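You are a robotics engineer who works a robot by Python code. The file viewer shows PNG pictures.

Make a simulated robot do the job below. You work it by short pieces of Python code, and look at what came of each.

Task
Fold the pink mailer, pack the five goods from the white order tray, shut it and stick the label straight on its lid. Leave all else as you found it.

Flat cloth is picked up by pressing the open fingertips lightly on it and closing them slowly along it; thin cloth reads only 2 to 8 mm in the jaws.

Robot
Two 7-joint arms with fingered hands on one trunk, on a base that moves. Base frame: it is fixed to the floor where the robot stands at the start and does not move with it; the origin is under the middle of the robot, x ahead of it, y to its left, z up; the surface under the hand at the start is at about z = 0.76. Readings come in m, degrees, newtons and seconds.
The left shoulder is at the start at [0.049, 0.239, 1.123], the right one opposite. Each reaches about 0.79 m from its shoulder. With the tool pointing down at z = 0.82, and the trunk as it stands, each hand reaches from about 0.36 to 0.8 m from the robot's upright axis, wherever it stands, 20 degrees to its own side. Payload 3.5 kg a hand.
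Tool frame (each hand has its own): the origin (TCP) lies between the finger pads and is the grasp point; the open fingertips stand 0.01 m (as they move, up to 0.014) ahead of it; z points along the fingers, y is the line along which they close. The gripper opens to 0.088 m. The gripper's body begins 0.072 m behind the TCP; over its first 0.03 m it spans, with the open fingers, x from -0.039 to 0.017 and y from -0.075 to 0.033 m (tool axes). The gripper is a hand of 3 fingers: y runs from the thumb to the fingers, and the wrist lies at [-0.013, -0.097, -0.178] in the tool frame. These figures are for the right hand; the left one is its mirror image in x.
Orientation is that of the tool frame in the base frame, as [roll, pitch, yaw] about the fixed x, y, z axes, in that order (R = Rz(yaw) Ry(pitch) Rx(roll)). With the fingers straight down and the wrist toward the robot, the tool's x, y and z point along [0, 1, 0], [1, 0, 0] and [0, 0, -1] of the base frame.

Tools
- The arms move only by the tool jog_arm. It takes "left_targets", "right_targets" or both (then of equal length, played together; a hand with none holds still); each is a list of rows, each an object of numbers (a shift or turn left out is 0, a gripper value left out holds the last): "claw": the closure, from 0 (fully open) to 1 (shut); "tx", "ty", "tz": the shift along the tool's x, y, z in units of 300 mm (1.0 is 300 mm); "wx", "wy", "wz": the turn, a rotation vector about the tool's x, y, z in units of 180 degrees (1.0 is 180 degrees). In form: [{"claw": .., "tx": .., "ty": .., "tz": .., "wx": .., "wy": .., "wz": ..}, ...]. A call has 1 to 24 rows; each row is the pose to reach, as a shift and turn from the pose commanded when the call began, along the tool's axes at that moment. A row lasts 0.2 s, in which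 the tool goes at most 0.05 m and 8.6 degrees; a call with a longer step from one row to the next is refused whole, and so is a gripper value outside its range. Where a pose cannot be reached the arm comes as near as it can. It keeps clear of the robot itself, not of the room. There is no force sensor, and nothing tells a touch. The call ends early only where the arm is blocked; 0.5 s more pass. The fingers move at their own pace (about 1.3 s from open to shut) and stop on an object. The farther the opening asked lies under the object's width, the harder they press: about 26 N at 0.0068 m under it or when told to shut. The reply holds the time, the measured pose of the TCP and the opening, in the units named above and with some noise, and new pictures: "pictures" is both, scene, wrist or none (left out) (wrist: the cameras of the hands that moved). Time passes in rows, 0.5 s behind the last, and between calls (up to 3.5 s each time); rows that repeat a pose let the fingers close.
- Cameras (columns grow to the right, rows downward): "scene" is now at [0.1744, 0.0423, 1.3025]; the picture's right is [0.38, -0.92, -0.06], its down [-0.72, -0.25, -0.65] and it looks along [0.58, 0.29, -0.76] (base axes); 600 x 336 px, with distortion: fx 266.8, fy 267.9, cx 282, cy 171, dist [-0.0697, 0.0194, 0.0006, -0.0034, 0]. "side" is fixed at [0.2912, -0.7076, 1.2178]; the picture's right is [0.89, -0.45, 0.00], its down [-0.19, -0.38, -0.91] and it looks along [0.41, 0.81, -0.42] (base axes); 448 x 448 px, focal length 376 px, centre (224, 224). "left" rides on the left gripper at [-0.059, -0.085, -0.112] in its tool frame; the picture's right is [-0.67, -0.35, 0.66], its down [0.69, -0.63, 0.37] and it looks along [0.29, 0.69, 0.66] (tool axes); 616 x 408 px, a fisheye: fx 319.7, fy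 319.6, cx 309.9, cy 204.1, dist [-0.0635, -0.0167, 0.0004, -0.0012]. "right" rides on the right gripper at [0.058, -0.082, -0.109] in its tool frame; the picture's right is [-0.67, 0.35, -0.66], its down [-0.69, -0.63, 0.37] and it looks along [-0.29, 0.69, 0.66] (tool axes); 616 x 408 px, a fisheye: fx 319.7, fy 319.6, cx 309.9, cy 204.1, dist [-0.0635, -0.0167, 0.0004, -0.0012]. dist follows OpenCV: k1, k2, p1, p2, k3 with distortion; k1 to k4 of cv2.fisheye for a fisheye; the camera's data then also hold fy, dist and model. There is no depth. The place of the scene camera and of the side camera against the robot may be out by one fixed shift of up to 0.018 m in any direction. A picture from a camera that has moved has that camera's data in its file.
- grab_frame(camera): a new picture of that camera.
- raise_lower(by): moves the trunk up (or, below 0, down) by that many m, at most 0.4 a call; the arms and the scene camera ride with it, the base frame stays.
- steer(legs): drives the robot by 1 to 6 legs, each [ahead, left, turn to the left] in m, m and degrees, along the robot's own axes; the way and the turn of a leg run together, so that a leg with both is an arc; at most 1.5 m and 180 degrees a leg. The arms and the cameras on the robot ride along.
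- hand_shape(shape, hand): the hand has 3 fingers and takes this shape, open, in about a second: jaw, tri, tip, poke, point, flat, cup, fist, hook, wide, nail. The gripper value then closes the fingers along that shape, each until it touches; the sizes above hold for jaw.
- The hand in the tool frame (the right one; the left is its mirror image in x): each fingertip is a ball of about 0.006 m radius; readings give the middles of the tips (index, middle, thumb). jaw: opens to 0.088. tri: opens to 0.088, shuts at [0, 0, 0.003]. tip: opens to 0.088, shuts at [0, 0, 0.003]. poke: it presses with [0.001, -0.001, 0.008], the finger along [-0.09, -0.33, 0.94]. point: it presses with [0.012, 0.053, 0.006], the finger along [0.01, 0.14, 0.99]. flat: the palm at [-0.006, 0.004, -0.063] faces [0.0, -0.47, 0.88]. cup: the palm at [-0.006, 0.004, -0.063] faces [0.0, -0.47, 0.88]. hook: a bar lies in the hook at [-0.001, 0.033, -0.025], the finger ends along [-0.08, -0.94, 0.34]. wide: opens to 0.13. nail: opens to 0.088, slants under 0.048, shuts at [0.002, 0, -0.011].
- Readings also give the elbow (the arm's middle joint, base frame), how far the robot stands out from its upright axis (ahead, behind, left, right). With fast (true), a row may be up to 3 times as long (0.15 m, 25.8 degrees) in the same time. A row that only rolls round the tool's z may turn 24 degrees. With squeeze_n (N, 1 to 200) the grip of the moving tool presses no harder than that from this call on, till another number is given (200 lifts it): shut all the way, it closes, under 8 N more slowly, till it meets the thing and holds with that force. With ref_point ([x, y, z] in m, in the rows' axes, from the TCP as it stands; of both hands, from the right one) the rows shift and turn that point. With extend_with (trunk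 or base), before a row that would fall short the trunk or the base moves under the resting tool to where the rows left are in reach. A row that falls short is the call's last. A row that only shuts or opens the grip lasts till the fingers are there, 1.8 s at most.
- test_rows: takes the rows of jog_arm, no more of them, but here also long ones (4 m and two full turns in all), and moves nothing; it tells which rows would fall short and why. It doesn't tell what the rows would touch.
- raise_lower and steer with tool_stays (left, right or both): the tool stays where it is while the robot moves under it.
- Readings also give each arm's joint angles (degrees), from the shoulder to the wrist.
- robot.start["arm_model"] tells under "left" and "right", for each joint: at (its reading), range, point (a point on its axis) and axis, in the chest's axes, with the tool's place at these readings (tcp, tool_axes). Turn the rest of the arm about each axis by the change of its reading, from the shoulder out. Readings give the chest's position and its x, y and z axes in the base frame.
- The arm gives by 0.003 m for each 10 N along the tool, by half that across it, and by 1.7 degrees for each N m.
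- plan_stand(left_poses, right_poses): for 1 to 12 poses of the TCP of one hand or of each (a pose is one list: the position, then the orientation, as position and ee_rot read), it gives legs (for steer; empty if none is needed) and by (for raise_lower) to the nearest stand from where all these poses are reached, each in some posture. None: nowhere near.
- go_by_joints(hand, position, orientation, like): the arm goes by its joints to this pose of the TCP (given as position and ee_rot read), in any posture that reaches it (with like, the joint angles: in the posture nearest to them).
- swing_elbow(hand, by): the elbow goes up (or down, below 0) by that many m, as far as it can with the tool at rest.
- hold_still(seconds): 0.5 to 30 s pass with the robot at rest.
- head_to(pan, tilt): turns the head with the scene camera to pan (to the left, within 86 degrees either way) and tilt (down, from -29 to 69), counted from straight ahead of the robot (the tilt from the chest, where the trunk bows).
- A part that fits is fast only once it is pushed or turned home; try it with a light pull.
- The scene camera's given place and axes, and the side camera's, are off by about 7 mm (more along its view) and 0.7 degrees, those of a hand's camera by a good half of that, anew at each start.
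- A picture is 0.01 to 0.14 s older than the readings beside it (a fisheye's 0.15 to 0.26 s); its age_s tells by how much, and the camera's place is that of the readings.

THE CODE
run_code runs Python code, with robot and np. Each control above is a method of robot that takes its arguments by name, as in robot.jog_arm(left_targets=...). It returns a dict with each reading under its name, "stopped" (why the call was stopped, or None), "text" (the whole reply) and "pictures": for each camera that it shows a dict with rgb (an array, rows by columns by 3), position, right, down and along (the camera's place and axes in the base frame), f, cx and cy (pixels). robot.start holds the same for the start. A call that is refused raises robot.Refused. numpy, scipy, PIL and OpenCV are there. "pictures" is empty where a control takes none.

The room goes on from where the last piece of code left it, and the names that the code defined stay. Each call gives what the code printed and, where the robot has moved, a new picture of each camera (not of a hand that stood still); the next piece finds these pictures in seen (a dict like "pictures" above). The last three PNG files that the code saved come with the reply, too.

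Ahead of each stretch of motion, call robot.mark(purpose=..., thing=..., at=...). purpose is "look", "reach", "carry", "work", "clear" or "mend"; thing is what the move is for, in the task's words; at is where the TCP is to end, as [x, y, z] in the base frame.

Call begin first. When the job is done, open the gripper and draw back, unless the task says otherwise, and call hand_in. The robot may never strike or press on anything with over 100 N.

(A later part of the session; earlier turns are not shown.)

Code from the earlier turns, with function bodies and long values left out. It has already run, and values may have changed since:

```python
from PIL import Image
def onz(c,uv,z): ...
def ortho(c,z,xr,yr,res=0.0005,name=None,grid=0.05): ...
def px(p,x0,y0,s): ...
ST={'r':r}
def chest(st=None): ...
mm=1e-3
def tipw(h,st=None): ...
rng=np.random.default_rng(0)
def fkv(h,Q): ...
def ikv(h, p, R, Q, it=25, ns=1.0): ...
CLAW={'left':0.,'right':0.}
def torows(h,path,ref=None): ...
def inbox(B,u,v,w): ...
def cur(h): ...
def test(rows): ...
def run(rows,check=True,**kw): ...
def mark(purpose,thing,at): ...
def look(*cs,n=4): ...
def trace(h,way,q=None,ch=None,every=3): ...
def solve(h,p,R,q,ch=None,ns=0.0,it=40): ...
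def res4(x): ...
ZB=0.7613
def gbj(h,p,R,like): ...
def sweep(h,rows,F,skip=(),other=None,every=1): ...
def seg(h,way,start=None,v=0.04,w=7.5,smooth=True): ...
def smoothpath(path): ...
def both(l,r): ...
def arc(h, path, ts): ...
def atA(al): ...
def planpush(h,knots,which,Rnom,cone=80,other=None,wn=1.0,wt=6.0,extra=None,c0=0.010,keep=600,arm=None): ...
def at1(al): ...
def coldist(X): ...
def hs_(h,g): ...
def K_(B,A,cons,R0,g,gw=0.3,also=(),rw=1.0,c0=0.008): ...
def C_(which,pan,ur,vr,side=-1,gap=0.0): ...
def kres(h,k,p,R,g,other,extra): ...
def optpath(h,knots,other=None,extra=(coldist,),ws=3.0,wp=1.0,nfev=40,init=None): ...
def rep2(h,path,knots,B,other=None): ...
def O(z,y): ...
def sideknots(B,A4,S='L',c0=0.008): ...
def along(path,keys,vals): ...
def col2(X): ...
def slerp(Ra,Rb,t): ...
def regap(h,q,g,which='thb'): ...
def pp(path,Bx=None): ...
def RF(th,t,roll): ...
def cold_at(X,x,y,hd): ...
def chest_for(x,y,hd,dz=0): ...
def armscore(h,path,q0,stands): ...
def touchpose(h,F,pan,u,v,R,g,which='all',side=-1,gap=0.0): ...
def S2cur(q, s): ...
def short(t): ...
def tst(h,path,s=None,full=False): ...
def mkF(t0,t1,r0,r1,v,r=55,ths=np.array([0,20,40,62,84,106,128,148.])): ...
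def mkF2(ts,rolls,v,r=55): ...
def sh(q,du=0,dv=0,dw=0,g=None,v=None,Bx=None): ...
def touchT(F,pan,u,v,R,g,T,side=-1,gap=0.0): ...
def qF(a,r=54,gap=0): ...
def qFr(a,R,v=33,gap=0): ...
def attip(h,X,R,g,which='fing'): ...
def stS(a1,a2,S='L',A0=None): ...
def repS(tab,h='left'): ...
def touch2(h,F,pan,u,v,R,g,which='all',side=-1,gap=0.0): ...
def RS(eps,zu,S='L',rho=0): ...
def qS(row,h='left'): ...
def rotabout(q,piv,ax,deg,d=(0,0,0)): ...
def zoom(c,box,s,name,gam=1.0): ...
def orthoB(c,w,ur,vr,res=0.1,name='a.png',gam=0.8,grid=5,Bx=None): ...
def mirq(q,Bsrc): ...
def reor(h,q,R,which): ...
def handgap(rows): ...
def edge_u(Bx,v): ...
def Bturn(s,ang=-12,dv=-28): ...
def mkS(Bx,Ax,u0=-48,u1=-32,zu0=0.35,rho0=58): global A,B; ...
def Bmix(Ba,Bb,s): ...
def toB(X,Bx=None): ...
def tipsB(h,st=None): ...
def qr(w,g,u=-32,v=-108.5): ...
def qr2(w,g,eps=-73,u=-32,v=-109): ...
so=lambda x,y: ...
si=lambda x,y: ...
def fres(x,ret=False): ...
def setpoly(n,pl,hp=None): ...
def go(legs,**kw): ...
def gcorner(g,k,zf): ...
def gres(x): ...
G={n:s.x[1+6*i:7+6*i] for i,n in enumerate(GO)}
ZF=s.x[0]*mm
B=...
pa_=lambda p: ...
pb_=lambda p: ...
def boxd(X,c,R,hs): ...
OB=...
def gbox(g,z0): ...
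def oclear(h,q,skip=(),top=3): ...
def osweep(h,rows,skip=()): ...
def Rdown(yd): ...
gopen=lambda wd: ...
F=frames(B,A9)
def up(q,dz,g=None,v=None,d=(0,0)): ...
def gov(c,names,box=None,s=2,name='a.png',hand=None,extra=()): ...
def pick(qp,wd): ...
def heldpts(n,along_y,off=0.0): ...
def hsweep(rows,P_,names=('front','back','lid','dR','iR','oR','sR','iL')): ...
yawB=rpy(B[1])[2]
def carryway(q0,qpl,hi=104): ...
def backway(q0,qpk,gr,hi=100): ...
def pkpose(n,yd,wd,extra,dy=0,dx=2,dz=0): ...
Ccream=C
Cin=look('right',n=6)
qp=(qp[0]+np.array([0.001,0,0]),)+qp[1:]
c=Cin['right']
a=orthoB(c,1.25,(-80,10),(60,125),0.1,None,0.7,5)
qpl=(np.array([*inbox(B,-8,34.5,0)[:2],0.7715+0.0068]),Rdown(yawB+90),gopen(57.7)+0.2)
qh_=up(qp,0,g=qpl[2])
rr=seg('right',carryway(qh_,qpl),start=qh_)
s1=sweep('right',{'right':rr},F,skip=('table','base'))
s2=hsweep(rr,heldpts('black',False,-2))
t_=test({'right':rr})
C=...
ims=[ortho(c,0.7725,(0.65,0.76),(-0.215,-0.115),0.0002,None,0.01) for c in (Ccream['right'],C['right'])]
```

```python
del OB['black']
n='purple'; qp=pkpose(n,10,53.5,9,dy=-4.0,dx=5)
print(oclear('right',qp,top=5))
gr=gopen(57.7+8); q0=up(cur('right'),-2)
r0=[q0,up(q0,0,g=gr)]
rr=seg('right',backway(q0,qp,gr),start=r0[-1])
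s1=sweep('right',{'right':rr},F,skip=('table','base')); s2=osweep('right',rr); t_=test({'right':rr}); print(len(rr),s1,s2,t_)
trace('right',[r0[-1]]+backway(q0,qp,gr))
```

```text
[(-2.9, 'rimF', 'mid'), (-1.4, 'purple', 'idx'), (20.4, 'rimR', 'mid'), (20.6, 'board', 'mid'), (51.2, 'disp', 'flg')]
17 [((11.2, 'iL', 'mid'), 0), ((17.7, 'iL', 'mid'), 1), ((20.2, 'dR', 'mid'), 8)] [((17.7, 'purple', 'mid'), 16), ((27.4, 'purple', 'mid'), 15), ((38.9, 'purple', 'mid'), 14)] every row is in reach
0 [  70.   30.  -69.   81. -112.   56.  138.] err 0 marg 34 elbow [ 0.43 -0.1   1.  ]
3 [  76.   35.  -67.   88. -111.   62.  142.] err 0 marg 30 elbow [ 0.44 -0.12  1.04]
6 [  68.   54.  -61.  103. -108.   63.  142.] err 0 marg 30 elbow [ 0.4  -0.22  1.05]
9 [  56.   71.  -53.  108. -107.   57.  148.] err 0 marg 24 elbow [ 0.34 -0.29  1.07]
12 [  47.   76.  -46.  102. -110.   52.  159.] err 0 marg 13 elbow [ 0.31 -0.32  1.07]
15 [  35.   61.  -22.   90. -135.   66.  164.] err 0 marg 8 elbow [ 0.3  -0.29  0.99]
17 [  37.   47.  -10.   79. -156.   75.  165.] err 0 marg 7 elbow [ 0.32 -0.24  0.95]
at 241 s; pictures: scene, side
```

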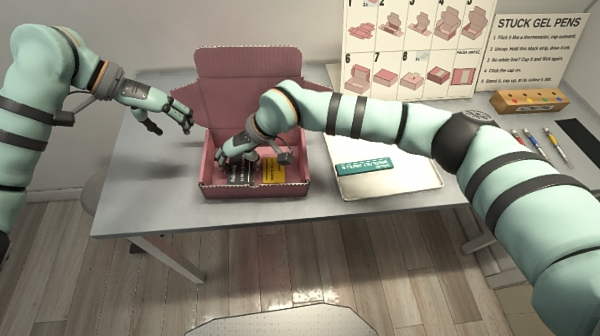

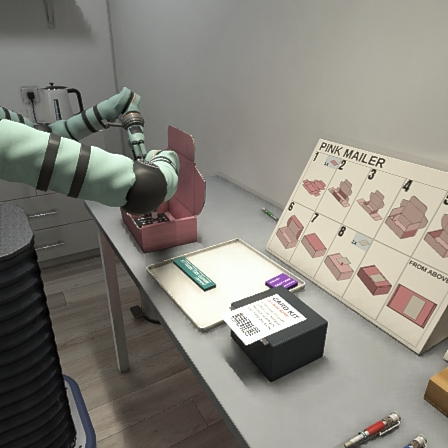

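```python
print(np.round(rng['right']) if isinstance(rng,dict) else rng)
print([j['range'] for j in robot.start['arm_model']['right']['joints']] if 'joints' in robot.start['arm_model']['right'] else robot.start['arm_model']['right'].keys())
qt=pkpose('teal',8,28.1,12,dx=0)
for yd in (0,10,20,30,40,50):
    qpl=(inbox(B,5,-3,25),Rdown(yd),0.7)
    pth=[up(cur('right'),90),up(qt,60),qt,up(qt,90),up(qpl,80),qpl]
    print(yd,tst('right',pth,full=False))
print(robot.test_rows(right_targets=torows('right',[up(cur('right'),90),up(qt,60),qt,up(qt,90),up((inbox(B,5,-3,25),Rdown(0),0.7),80)]))['text'][:900])
```

```text
Generator(PCG64)
dict_keys(['at', 'range', 'point', 'axis', 'slides', 'tcp', 'tool_axes'])
0 OK
10 OK
20 OK
30 OK
40 OK
50 OK
every row is in reach
right fingertips at the last pose, as now bent (base frame): [[0.583, 0.217, 0.864], [0.584, 0.203, 0.865], [0.518, 0.212, 0.865]]
at 241 s; pictures: scene, side
```

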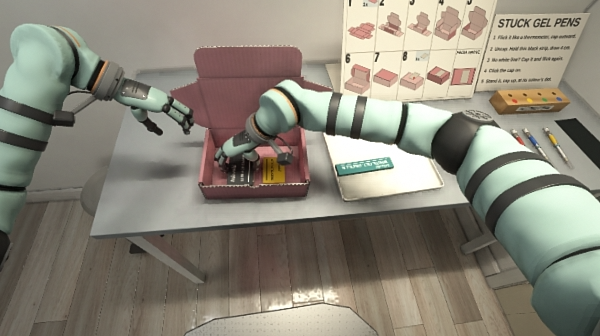

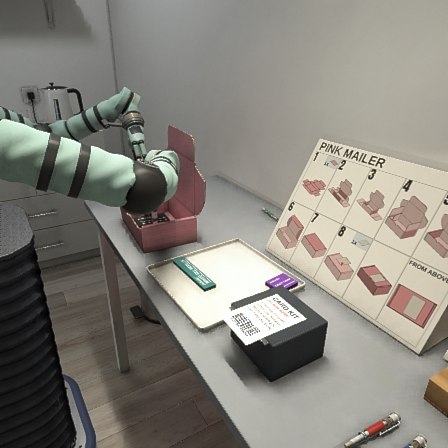

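```python
print(robot.start['arm_model']['right']['range'])
def allsol(h,q,n=200,ch=None):
    ch=ch or chest(); rg=np.array(robot.start['arm_model'][h]['range'],float); Q=np.random.default_rng(0).uniform(rg[:,0],rg[:,1],(n,7))
    Q,e,mg,ps=ikv(h,np.repeat(((q[0]-ch[0])@ch[1])[None],n,0),np.repeat((ch[1].T@q[1])[None],n,0),Q,it=60,ns=0.2)
    ok=e<1; seen_=[]
    for i in np.argsort(-mg):
        if ok[i] and all(np.abs(Q[i]-s_).max()>25 for s_ in seen_):
            seen_.append(Q[i]); print('  ',Q[i].round(),'marg %.0f'%mg[i],'elbow',np.round(ch[1]@ps[i,3]+ch[0],2))
        if len(seen_)>7: break
for nm,q in [('teal pick',qt),('place 0',(inbox(B,5,-3,25),Rdown(0))),('place 15',(inbox(B,5,-3,25),Rdown(15))),('purple',qp)]:
    print(nm); allsol('right',q)
```

```text
[[-66.0, 170.0], [-23.0, 147.0], [-147.0, 147.0], [2.0, 144.0], [-164.0, 164.0], [-164.0, 164.0], [-172.0, 172.0]]
teal pick
   [  14.   16.    0.  117.   43. -101.   40.] marg 27 elbow [ 0.2  -0.14  0.83]
   [ 19.  45. -21. 118.  50. -87.  64.] marg 26 elbow [ 0.24 -0.26  0.9 ]
   [ 36.  67. -49. 119.  48. -73.  85.] marg 25 elbow [ 0.29 -0.3   1.01]
   [  93.   70. -121.  119.   32.  -52.  124.] marg 25 elbow [ 0.38 -0.25  1.16]
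   [ 57.  74. -76. 119.  44. -64.  98.] marg 25 elbow [ 0.33 -0.3   1.07]
   [ 17.  -7.  17. 118. 148. 104. 131.] marg 16 elbow [ 0.19 -0.03  0.82]
place 0
   [  65.   25.  -67.   97.   57. -108.  120.] marg 47 elbow [ 0.41 -0.08  0.97]
   [ 90.  28. -97.  97.  67. -88. 136.] marg 36 elbow [ 0.45 -0.06  1.09]
   [  43.    8.  -40.   96.   35. -115.   95.] marg 31 elbow [ 0.32 -0.04  0.88]
   [ 112.   20. -123.   97.   71.  -64.  147.] marg 24 elbow [0.45 0.01 1.18]
   [ 114.   18. -126.   97. -142.   61.  -65.] marg 21 elbow [0.44 0.02 1.19]
   [  48.   13.  -47.   97.  146.  115. -154.] marg 18 elbow [ 0.35 -0.06  0.9 ]
place 15
   [ 55.  24. -56. 100.  49. -99.  93.] marg 44 elbow [ 0.38 -0.1   0.93]
   [  93.   32. -102.  100.   59.  -73.  121.] marg 44 elbow [ 0.45 -0.08  1.11]
   [  38.    5.  -33.   99.   32. -105.   68.] marg 28 elbow [ 0.3  -0.04  0.86]
   [ 116.   20. -130.   99. -149.   49.  -65.] marg 15 elbow [0.44 0.01 1.2 ]
   [ 29. -14. -17.  98. 132. 100. 163.] marg 9 elbow [0.24 0.04 0.85]
   [  46.   16.  -44.   99.  157.  104. -163.] marg 7 elbow [ 0.34 -0.08  0.89]
purple
   [ 38.  52. -23.  76.  68. -63.  28.] marg 68 elbow [ 0.32 -0.26  0.96]
   [ 58.  68. -67.  77.  76. -39.  39.] marg 67 elbow [ 0.35 -0.28  1.06]
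   [ 36.  29.  10.  76.  53. -82.  13.] marg 52 elbow [ 0.31 -0.18  0.9 ]
   [  80.   70. -104.   77.   78.  -21.   47.] marg 43 elbow [ 0.38 -0.26  1.12]
   [  85.   69. -112.   77. -112.   18. -139.] marg 33 elbow [ 0.38 -0.26  1.13]
   [ 47.   6.  46.  76.  31. -92. -10.] marg 29 elbow [ 0.34 -0.07  0.89]
   [ 91.   2. 124.  76. 119.  71.  74.] marg 23 elbow [0.44 0.02 1.06]
   [ 92.   2. 124.  76. -22. -71. -67.] marg 23 elbow [0.44 0.02 1.06]
at 241 s; pictures: none, as the robot has not moved
```

```python
def jpath(h,qa,qb,g,n=30):
    ch=chest(); Q=np.linspace(qa,qb,n); pp_,RR,ps,ax=fkv(h,Q)
    return [(ch[1]@pp_[i]+ch[0],ch[1]@RR[i],g) for i in range(n)]
mid_=(np.array([0.548,0.0,0.868]),Rdown(62),0.3)
wy=[up(q0,14,g=gr,v=0.014),up(q0,72,g=gr,d=(0,-4)),(np.array([0.54,0.12,0.868]),Rdown(84),gr),mid_]
qa=trace('right',[r0[-1]]+wy,every=100)
for end,lk in [(up(qp,55,d=(-12,0)),[50,64,-50,80,72,-45,38]),(up(qp,55,d=(-12,0)),[38,52,-23,76,68,-63,28])]:
    qb,e,mg=solve('right',end[0],end[1],lk); P_=jpath('right',qa,qb,0.3)
    print(qb.round(),e,sweep('right',{'right':P_},F),osweep('right',P_))
    print(np.array([p[0] for p in P_[::4]]).round(3).tolist())
```

```text
0 [  70.   30.  -69.   81. -112.   56.  138.] err 0 marg 34 elbow [ 0.43 -0.1   1.  ]
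10 [  53.   74.  -50.  113. -110.   56.  155.] err 0 marg 17 elbow [ 0.32 -0.31  1.08]
[ 51.  72. -49.  86.  78. -53.  41.] 2.713076644481686e-13 [((-2.4, 'dR', 'mid'), 8), ((2.7, 'dR', 'mid'), 7), ((7.4, 'dR', 'idx'), 9)] [((44.2, 'purple', 'mid'), 29), ((51.0, 'board', 'mid'), 26), ((51.5, 'board', 'mid'), 25)]
[[0.548, -0.0, 0.868], [0.56, 0.038, 0.898], [0.597, 0.052, 0.937], [0.652, 0.034, 0.965], [0.705, -0.013, 0.966], [0.735, -0.074, 0.937], [0.73, -0.128, 0.887], [0.691, -0.158, 0.836]]
[ 38.  58. -21.  85.  73. -71.  35.] 2.2845613175077724e-13 [((0.4, 'dR', 'mid'), 6), ((7.9, 'dR', 'mid'), 5), ((12.6, 'dR', 'thb'), 8)] [((44.2, 'purple', 'mid'), 29), ((50.4, 'board', 'mid'), 26), ((51.3, 'board', 'mid'), 25)]
[[0.548, -0.0, 0.868], [0.573, 0.049, 0.914], [0.621, 0.063, 0.971], [0.683, 0.033, 1.012], [0.736, -0.03, 1.013], [0.76, -0.1, 0.97], [0.744, -0.148, 0.902], [0.693, -0.163, 0.839]]
at 241 s; pictures: none, as the robot has not moved
```

```python
end=up(qp,48,d=(-10,0))
for mp,yd in [((0.57,-0.075,0.862),70),((0.58,-0.10,0.855),60),((0.57,-0.075,0.862),50)]:
    mid_=(np.array(mp),Rdown(yd),0.3)
    wy=[up(q0,14,g=gr,v=0.014),up(q0,72,g=gr,d=(0,-4)),(np.array([0.54,0.12,0.868]),Rdown(84),gr),mid_]
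    qa=trace('right',[r0[-1]]+wy,every=100)
    qb,e,mg=solve('right',end[0],end[1],[55,70,-58,85,76,-47,42]); P_=jpath('right',qa,qb,0.3)
    print(qb.round(),sweep('right',{'right':P_},F),osweep('right',P_))
    print(np.array([p[0] for p in P_[::4]]).round(3).tolist())
```

```text
0 [  70.   30.  -69.   81. -112.   56.  138.] err 0 marg 34 elbow [ 0.43 -0.1   1.  ]
12 [ 51.  79. -49. 100. -88.  59. 121.] err 0 marg 44 elbow [ 0.31 -0.32  1.09]
[ 55.  73. -57.  85.  78. -48.  41.] [((39.0, 'dR', 'idx'), 6), ((40.6, 'dR', 'idx'), 7), ((42.0, 'dR', 'idx'), 5)] [((37.2, 'purple', 'mid'), 29), ((45.8, 'board', 'mid'), 25), ((45.8, 'board', 'mid'), 26)]
[[0.57, -0.075, 0.862], [0.598, -0.034, 0.893], [0.64, -0.02, 0.926], [0.686, -0.034, 0.947], [0.723, -0.069, 0.944], [0.74, -0.111, 0.917], [0.729, -0.145, 0.873], [0.692, -0.161, 0.829]]
0 [  70.   30.  -69.   81. -112.   56.  138.] err 0 marg 34 elbow [ 0.43 -0.1   1.  ]
12 [ 48.  81. -48.  99. -90.  54. 130.] err 0 marg 42 elbow [ 0.3  -0.33  1.09]
[ 55.  73. -57.  85.  78. -48.  41.] [((50.0, 'table', 'mid'), 29), ((57.3, 'table', 'thb'), 28), ((64.2, 'table', 'thb'), 27)] [((37.2, 'purple', 'mid'), 29), ((46.2, 'board', 'mid'), 25), ((46.2, 'board', 'mid'), 26)]
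[[0.58, -0.1, 0.855], [0.608, -0.059, 0.885], [0.647, -0.044, 0.918], [0.69, -0.056, 0.939], [0.725, -0.088, 0.937], [0.739, -0.125, 0.911], [0.728, -0.153, 0.87], [0.692, -0.162, 0.828]]
0 [  70.   30.  -69.   81. -112.   56.  138.] err 0 marg 34 elbow [ 0.43 -0.1   1.  ]
12 [  45.   81.  -44.  108. -106.   52.  156.] err 0 marg 16 elbow [ 0.29 -0.33  1.09]
[ 55.  73. -57.  85.  78. -48.  41.] [((35.6, 'dR', 'idx'), 7), ((37.5, 'dR', 'idx'), 6), ((38.0, 'dR', 'idx'), 8)] [((37.2, 'purple', 'mid'), 29), ((46.6, 'purple', 'thb'), 28), ((47.5, 'board', 'mid'), 26)]
[[0.57, -0.075, 0.862], [0.586, -0.033, 0.888], [0.621, -0.015, 0.922], [0.667, -0.026, 0.945], [0.71, -0.062, 0.945], [0.733, -0.107, 0.918], [0.726, -0.145, 0.874], [0.692, -0.161, 0.829]]
at 241 s; pictures: none, as the robot has not moved
```

```python
mid_=(np.array([0.578,-0.09,0.858]),Rdown(65),qp[2])
wy=[up(q0,14,g=gr,v=0.014),up(q0,72,g=gr,d=(0,-4)),(np.array([0.54,0.12,0.868]),Rdown(84),gr),mid_]
rr=seg('right',wy,start=r0[-1]); s1=sweep('right',{'right':rr},F,skip=('table','base')); print(s1,osweep('right',rr))
if s1[0][0][0]>9:
    run({'right':[r0[0],up(q0,0,g=gr),up(q0,0,g=gr)]},check=False)
    mark('reach','purple pack (one of the five goods)',qp[0]); ok=run({'right':rr})
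    if ok:
        qa=np.array(ST['r']['right_joint angles']); qb,e,mg=solve('right',end[0],end[1],[55,70,-58,85,76,-47,42]); P_=jpath('right',qa,qb,0.3)
        s1=sweep('right',{'right':P_},F); s2=osweep('right',P_); print(s1,s2)
        if s1[0][0][0]>30 and s2[0][0][0]>30:
            gbj('right',end[0],end[1],qb)
            C=look('right',n=6); gov(C['right'],['purple','rimF','rimR'],(130,130,430,380),4,'a.png',extra=list(tipw('right')))
```

```text
[((11.2, 'iL', 'mid'), 0), ((16.9, 'iL', 'mid'), 1), ((22.5, 'tuck', 'wr'), 2)] [((78.2, 'teal', 'thb'), 11), ((81.6, 'teal', 'thb'), 10), ((84.4, 'teal', 'thb'), 9)]
right p [0.539 0.249 0.778] dp mm [ 0.8 -0.3  2.2] dR 0.3 w 0.0663 q [70.5, 31.0, -69.3, 82.3, -111.8, 56.1, 138.6]
t 242.4 chest [0.0705, 0.1687, 1.1231] None
right p [ 0.578 -0.09   0.861] dp mm [ 0.2 -0.5  2.5] dR 0.5 w 0.0624 q [51.6, 81.5, -51.0, 99.3, -85.9, 56.0, 124.1]
t 245.8 chest [0.0718, 0.1664, 1.121] None
[((50.0, 'table', 'mid'), 29), ((57.7, 'table', 'thb'), 28), ((60.0, 'dR', 'idx'), 6)] [((37.2, 'purple', 'mid'), 29), ((46.2, 'board', 'mid'), 25), ((46.2, 'board', 'mid'), 26)]
left p [0.55  0.366 0.906] dp mm [ 0.7  2.4 -0.1] dR 0.0 w 0.0429 q [52.0, 38.7, -17.3, 87.9, 126.6, -111.2, -22.9]
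right p [ 0.68  -0.16   0.819] dp mm [-0.1  1.4 -1. ] dR 0.2 w 0.0621 q [55.1, 73.7, -56.8, 85.9, 78.2, -48.5, 41.9]
t 249.0 chest [0.0698, 0.1679, 1.121] None
at 249 s; pictures: scene, right, side, a.png
```

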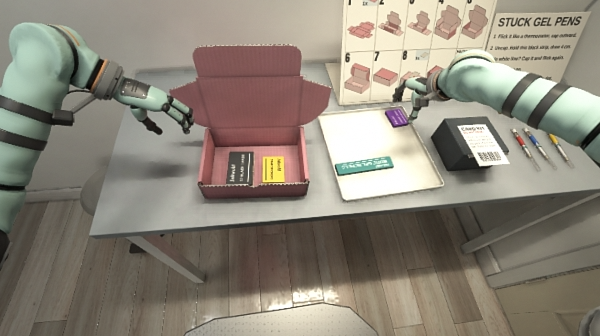

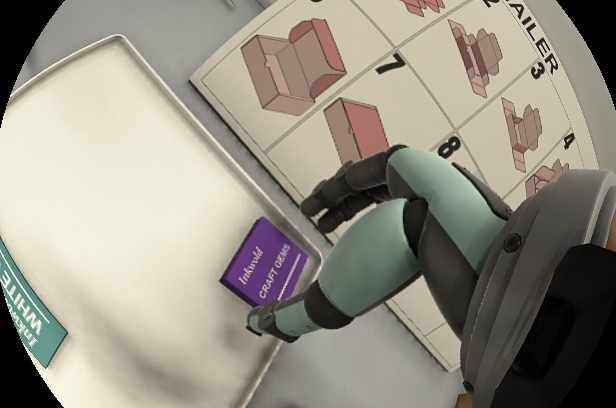

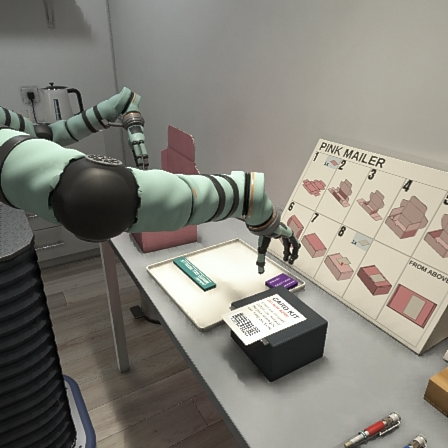

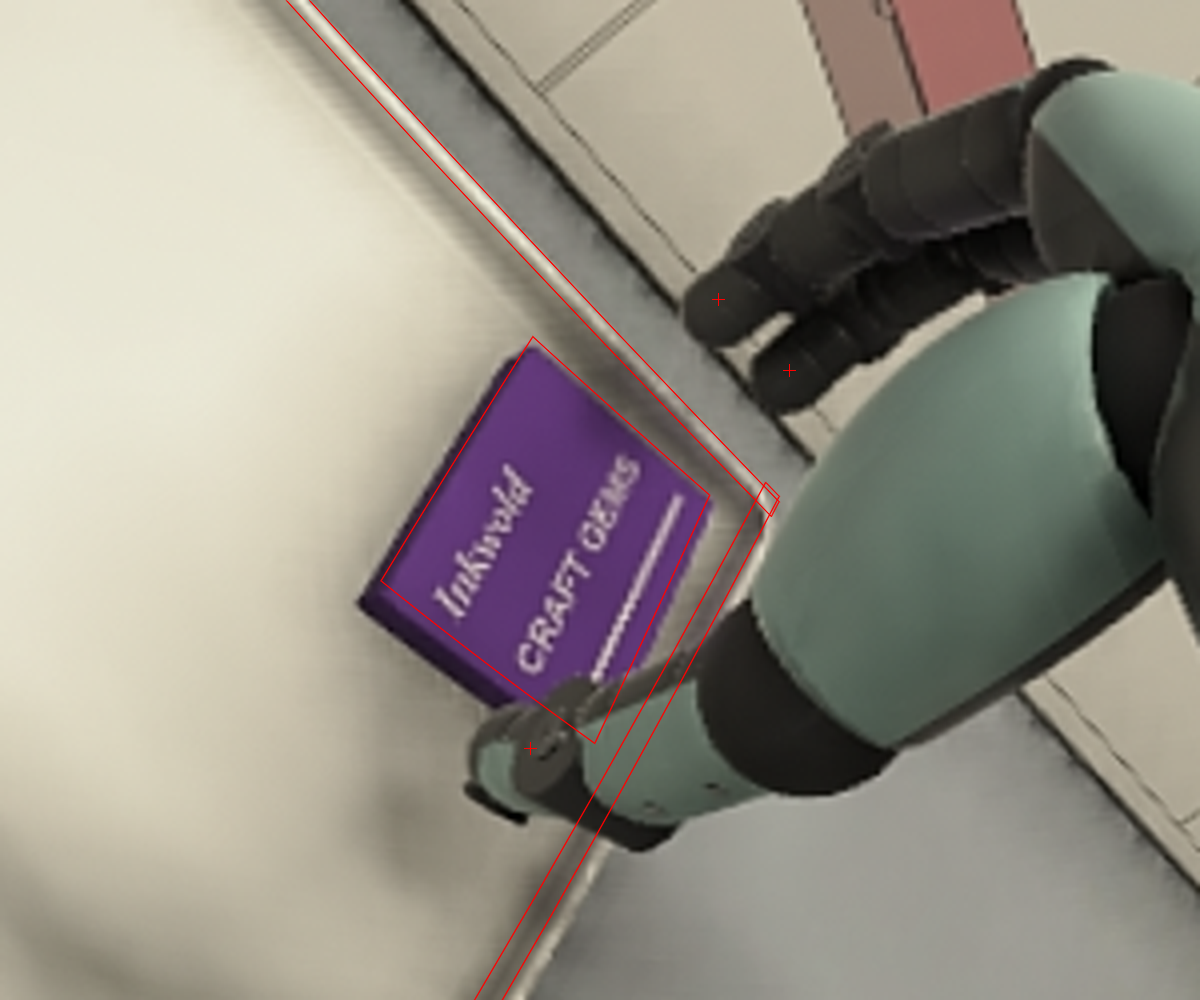

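```python
qp=(qp[0]+qp[1][:,1]*0.002+np.array([0,-0.001,0.0003]),)+qp[1:]
rr=seg('right',[up(qp,16,v=0.025),up(qp,6,v=0.01),up(qp,0,v=0.006)])
run({'right':rr+[up(qp,0,g=gopen(53.5)+0.2)]})
T=tipw('right'); print('tips z over floor',((T[:,2]-ZF)/mm).round(1),'width',ST['r']['right_gripper_width'])
C=look('right',n=3); gov(C['right'],['purple','rimF','rimR'],(130,130,430,380),4,'a.png',extra=list(tipw('right')))
qpl=(np.array([*inbox(B,-4,-35,0)[:2],0.7715+0.0058]),Rdown(yawB),CLAW['right'])
rr=seg('right',carryway(cur('right'),qpl))
s1=sweep('right',{'right':rr},F,skip=('table','base')); s2=hsweep(rr,heldpts('purple',True,-5)); t_=test({'right':rr}); print(len(rr),s1,s2,t_,osweep('right',rr[1:],skip=('purple',)))
```

```text
right p [ 0.692 -0.162  0.773] dp mm [-0.1  0.   1.5] dR 0.1 w 0.0514 q [53.4, 67.1, -57.5, 77.2, 75.4, -43.5, 37.1]
t 251.3 chest [0.071, 0.1682, 1.1215] None
tips z over floor [5.7 5.1 5.8] width 0.0514
16 [((23.9, 'dR', 'mid'), 8), ((26.4, 'back', 'mid'), 13), ((26.4, 'back', 'mid'), 14)] [(28.0, 'iR', 10), (28.4, 'iR', 9)] every row is in reach [((23.5, 'rimF', 'mid'), 0), ((48.5, 'rimF', 'mid'), 1), ((59.3, 'teal', 'thb'), 2)]
at 251 s; pictures: scene, right, side, a.png
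```

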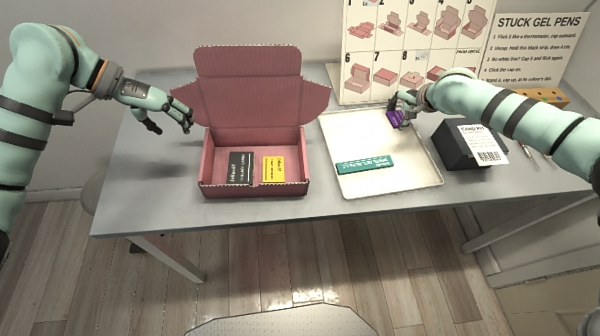

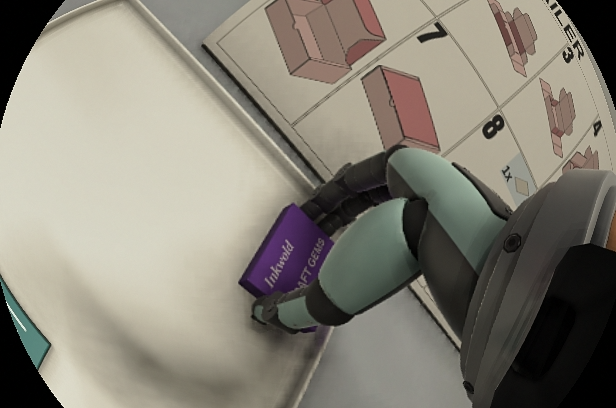

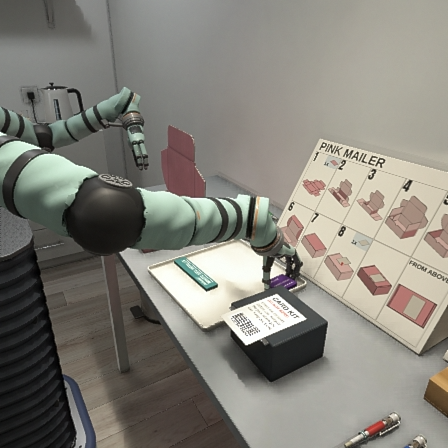

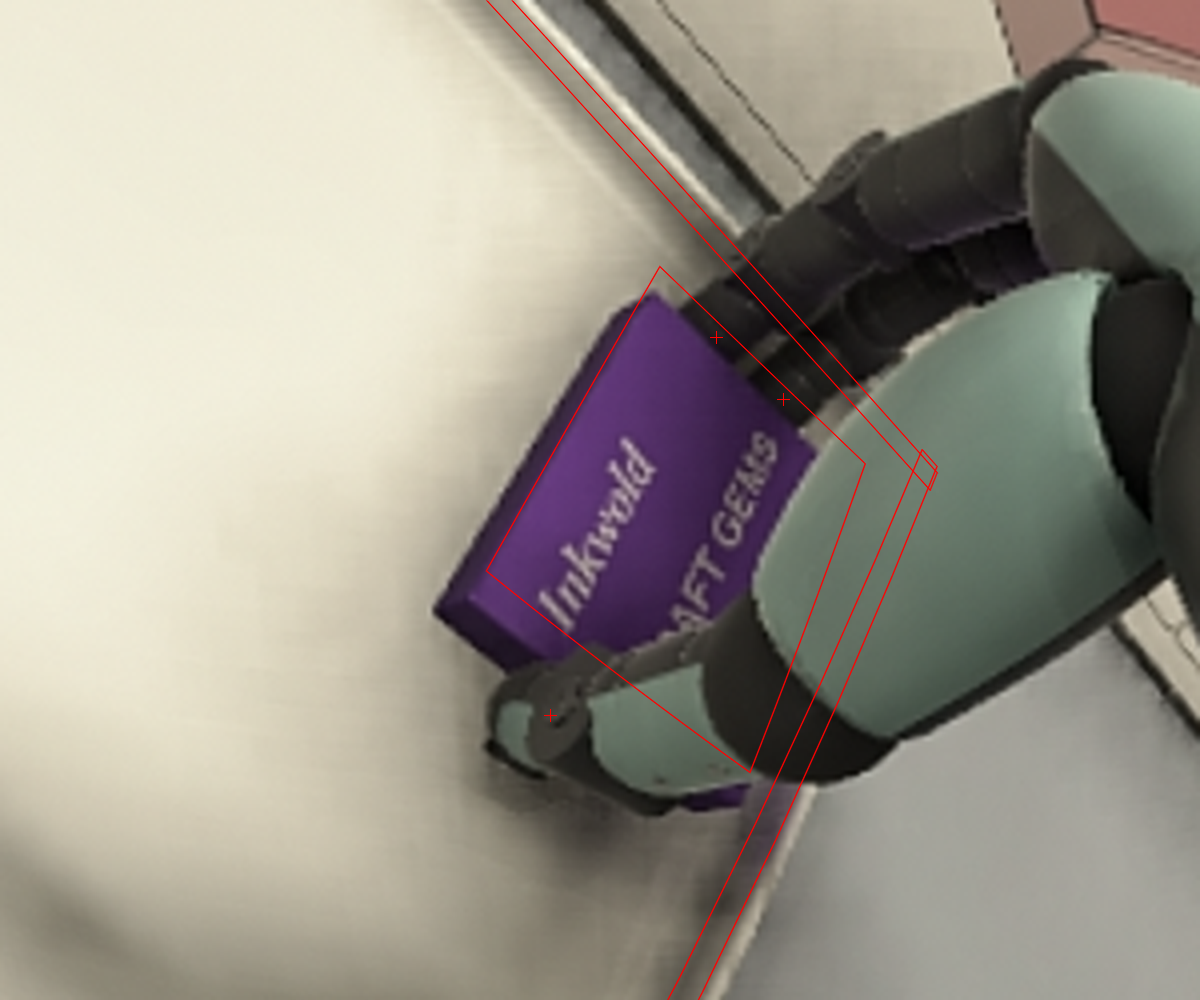

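```python
mark('carry','purple pack (one of the five goods)',qpl[0]); run({'right':rr}); print(tipsB('right').round(1))
C=look('right','scene','side',n=6)
gov(C['scene'],['teal','rimF','rimR','rimL','rimN'],(310,95,460,210),8,'a.png'); gov(C['side'],['teal','rimF','rimR','rimL','rimN'],(130,230,320,340),6,'b.png')
```

```text
right p [0.541 0.182 0.781] dp mm [0.1 2.3 3.9] dR 0.4 w 0.0504 q [66.0, 31.8, -72.1, 104.2, 58.1, -106.4, 125.1]
t 254.9 chest [0.0692, 0.1678, 1.1221] None
[[ 27.2 -28.1  16.6]
 [ 27.2 -43.   16.9]
 [-35.4 -32.8  17. ]]
at 255 s; pictures: scene, right, side, a.png, b.png
```

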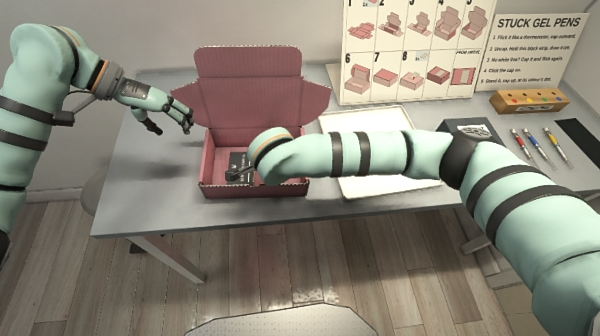

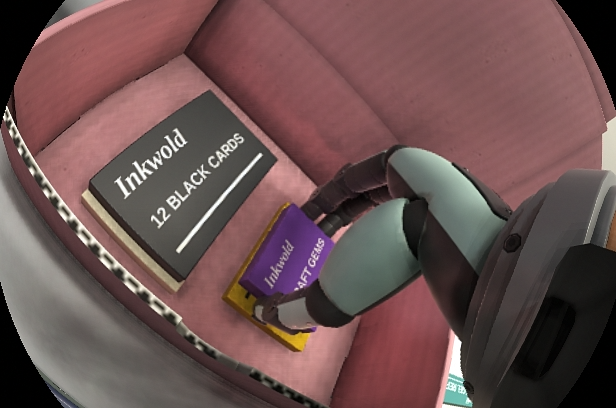

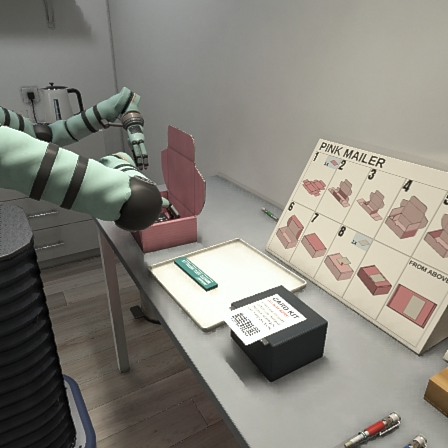

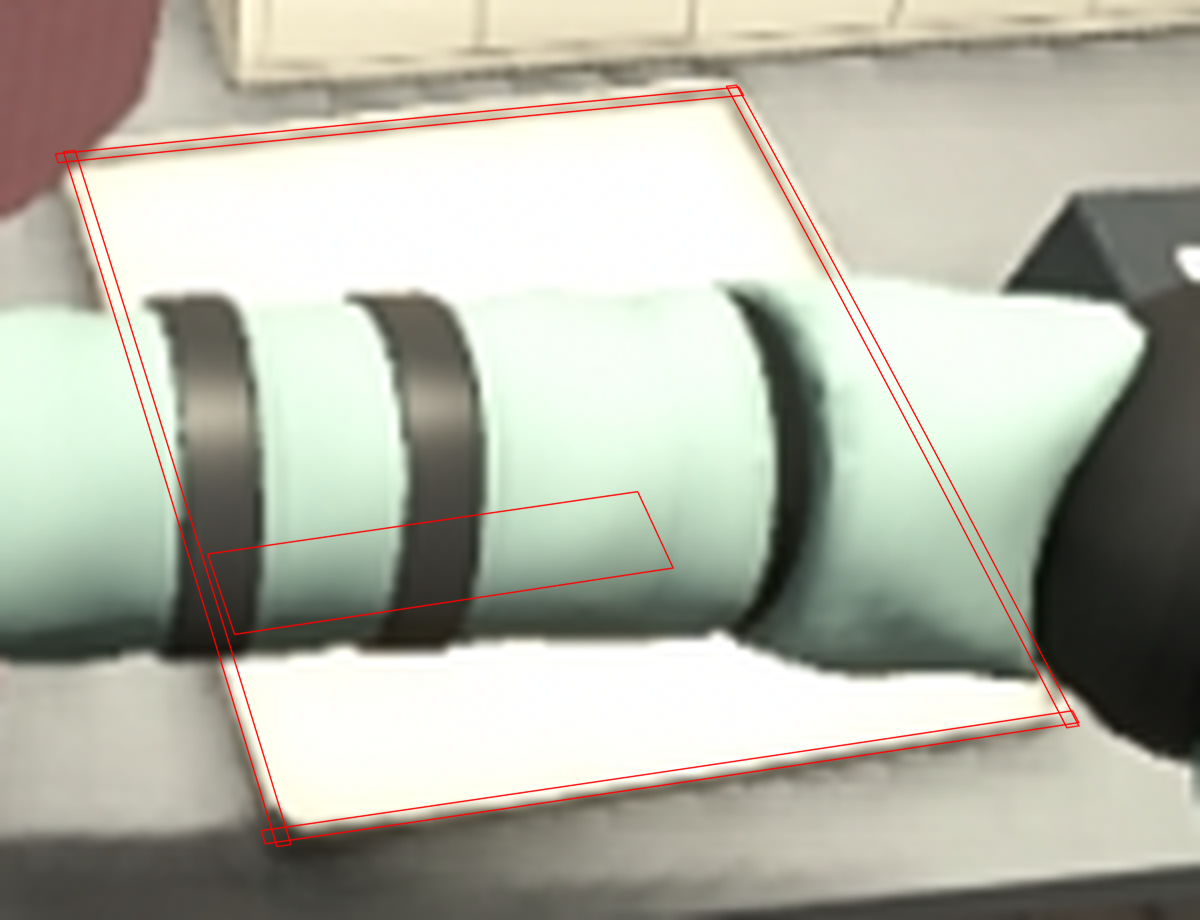

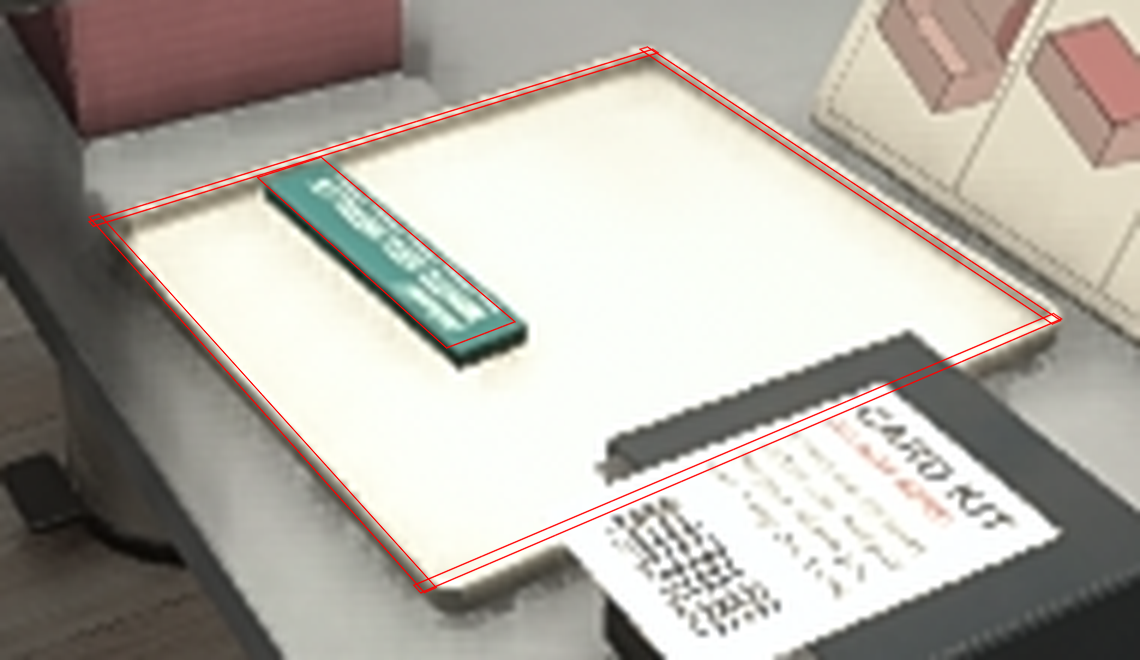

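```python
del OB['purple']
G['teal'][:3]+=np.array([3,-3,0.8]); OB['teal']=gbox(G['teal'],ZF)
n='teal'; qp=pkpose(n,G[n][2],28.1,14,dy=0,dx=1); qp=(qp[0]+np.array([0.0015,0,0]),)+qp[1:]
gr=gopen(53.5+8); q0=up(cur('right'),-3)
r0=[q0,up(q0,0,g=gr),up(q0,0,g=gr)]
wy=backway(q0,qp,gr); wy[3]=(np.array([0.545,0.01,0.853]),)+wy[3][1:]
rr=seg('right',wy,start=r0[-1])
s1=sweep('right',{'right':rr},F,skip=('table','base')); s2=osweep('right',rr); t_=test({'right':rr}); print(len(rr),s1,s2,t_)
if s1[0][0][0]>9 and s2[0][0][0]>10:
    mark('clear','purple pack (one of the five goods)',rr[2][0]); run({'right':r0},check=False)
    mark('reach','teal refills box (one of the five goods)',qp[0]); run({'right':rr})
    C=look('right',n=4); gov(C['right'],['teal'],None,2,'a.png',extra=list(tipw('right')))
```

```text
9 [((19.8, 'back', 'mid'), 0), ((20.6, 'lid', 'mid'), 1), ((21.1, 'lid', 'mid'), 2)] [((20.7, 'teal', 'mid'), 8), ((51.0, 'teal', 'thb'), 7), ((70.9, 'teal', 'thb'), 6)] every row is in reach
right p [0.541 0.18  0.776] dp mm [-0.4  0.9  2. ] dR 0.5 w 0.0659 q [65.7, 31.6, -72.4, 103.9, 57.6, -105.9, 124.9]
t 256.8 chest [0.0696, 0.1679, 1.1219] None
right p [ 0.547 -0.047  0.799] dp mm [-0.2 -1.2 -0.8] dR 0.3 w 0.0409 q [46.0, 73.8, -57.3, 121.9, 52.5, -69.5, 88.4]
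t 259.1 chest [0.0716, 0.166, 1.1233] None
at 259 s; pictures: scene, right, side, a.png
```

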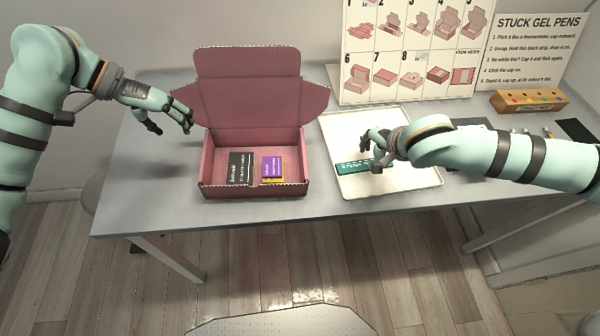

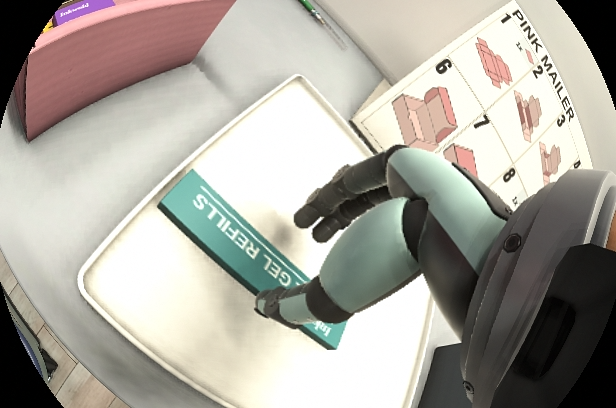

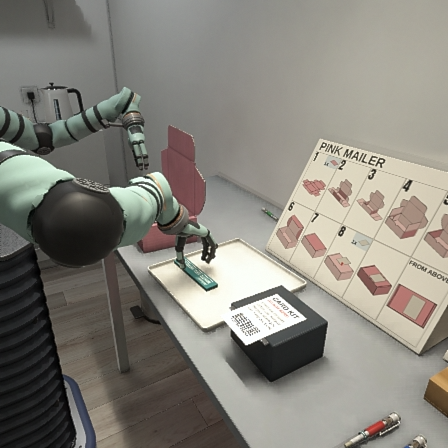

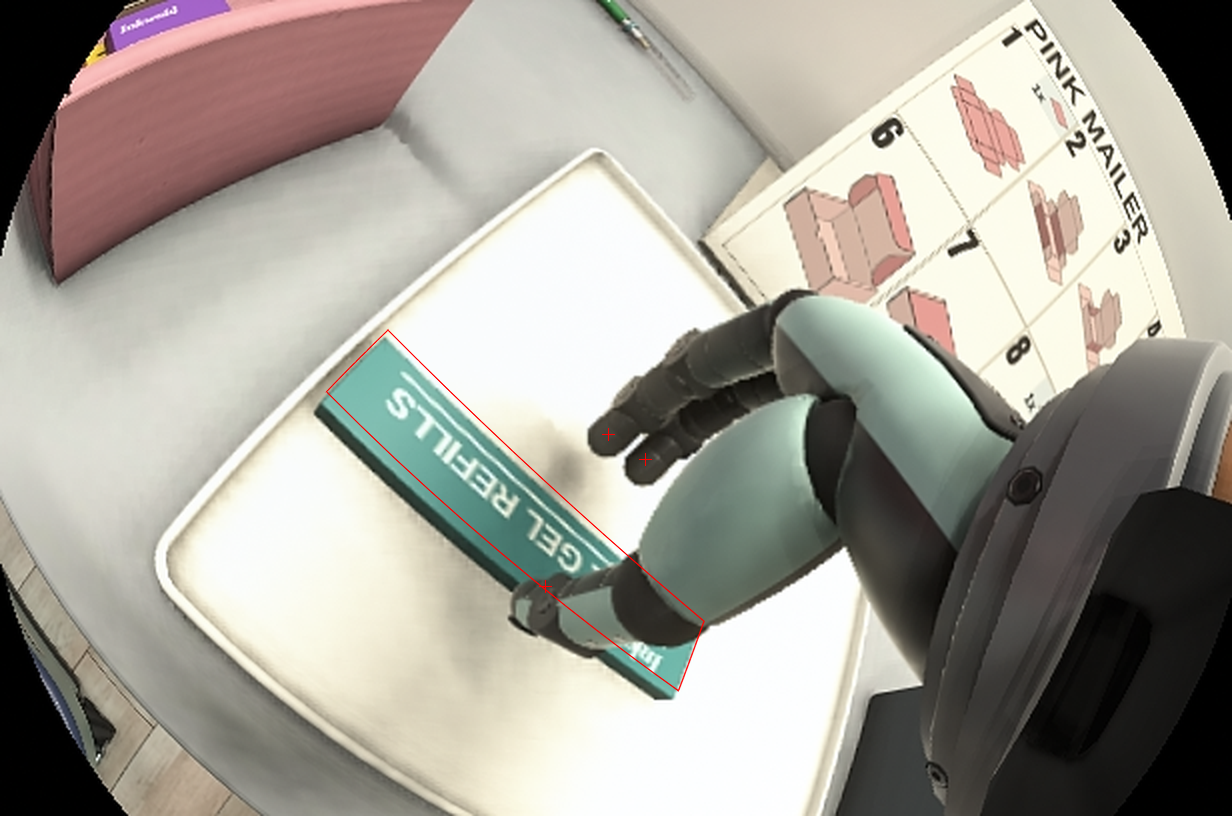

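```python
qp=(qp[0]+np.array([-0.001,0,0.0005]),)+qp[1:]
qpl=(np.array([*inbox(B,-3,-3,0)[:2],0.7715+0.0125]),Rdown(yawB),gopen(28.1)+0.2)
qh_=up(qp,0,g=qpl[2]); wy=carryway(qh_,qpl,hi=108); wy[1]=(np.array([0.546,-0.012,0.852]),)+wy[1][1:]; wy[2]=(np.array([0.544,0.06,0.872]),)+wy[2][1:]; wy[3]=(wy[3][0]+[0,0,0.008],)+wy[3][1:]
rr=seg('right',wy,start=qh_)
HP=np.array([[i*69.5,j*14,8.5] for i in np.linspace(-1,1,29) for j in(-1,1)])*mm
s1=sweep('right',{'right':rr},F,skip=('table','base')); s2=hsweep(rr,HP); t_=test({'right':rr}); print(len(rr),s1,s2,t_,min(handgap(both([cur('left')],rr))))
if s1[0][0][0]>8 and s2[0][0]>12 and 'every row' in t_:
    pick(qp,28.1)
    if abs(ST['r']['right_gripper_width']-0.027)<0.004:
        mark('carry','teal refills box (one of the five goods)',qpl[0]); run({'right':rr}); print(tipsB('right').round(1))
```

```text
14 [((31.2, 'iR', 'mid'), 6), ((32.4, 'back', 'mid'), 11), ((32.5, 'back', 'mid'), 12)] [(28.6, 'iR', 7), (29.7, 'iR', 10)] every row is in reach 81
right p [ 0.546 -0.045  0.775] dp mm [0.2 0.9 3.1] dR 0.4 w 0.0197 q [45.1, 71.4, -59.7, 119.0, 48.2, -67.4, 88.9]
t 260.7 chest [0.0692, 0.1679, 1.1218] None
tips z over floor [6.6 6.2 6.6] width 0.0197 want 28.1
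at 261 s; pictures: scene, right, side
```

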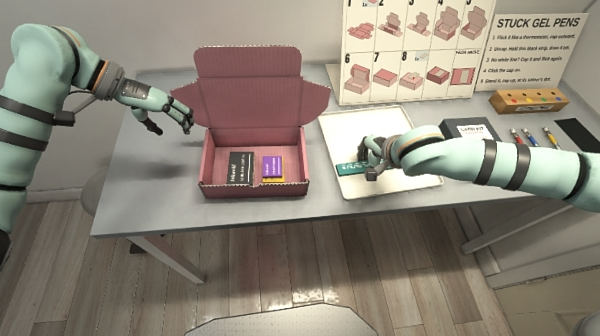

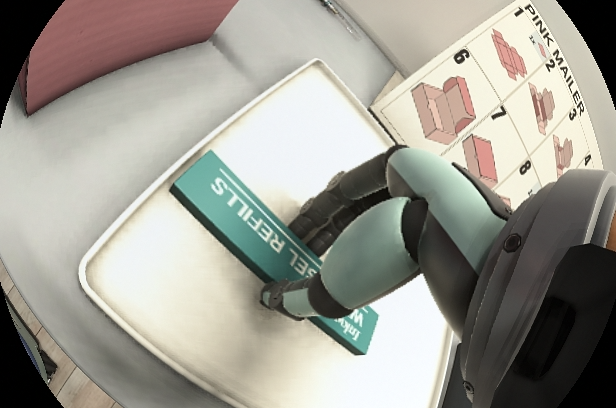

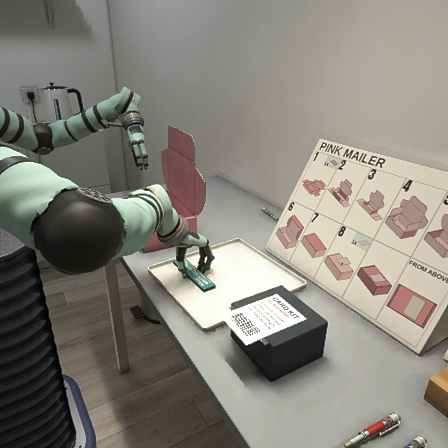

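```python
print(ST['r']['right_fingertips'],tipw('right').round(4))
C=look('right','side',n=6); gov(C['right'],['teal'],(150,130,400,370),5,'a.png',extra=list(tipw('right'))); zoom(C['side'],(160,225,240,305),12,'b.png')
```

```text
[[0.0047, 0.0167, 0.0037], [-0.0094, 0.0163, 0.004], [-0.0001, -0.0228, 0.0039]] [[ 0.562 -0.038  0.771]
 [ 0.564 -0.052  0.771]
 [ 0.524 -0.049  0.771]]
at 261 s; pictures: a.png, b.png
```

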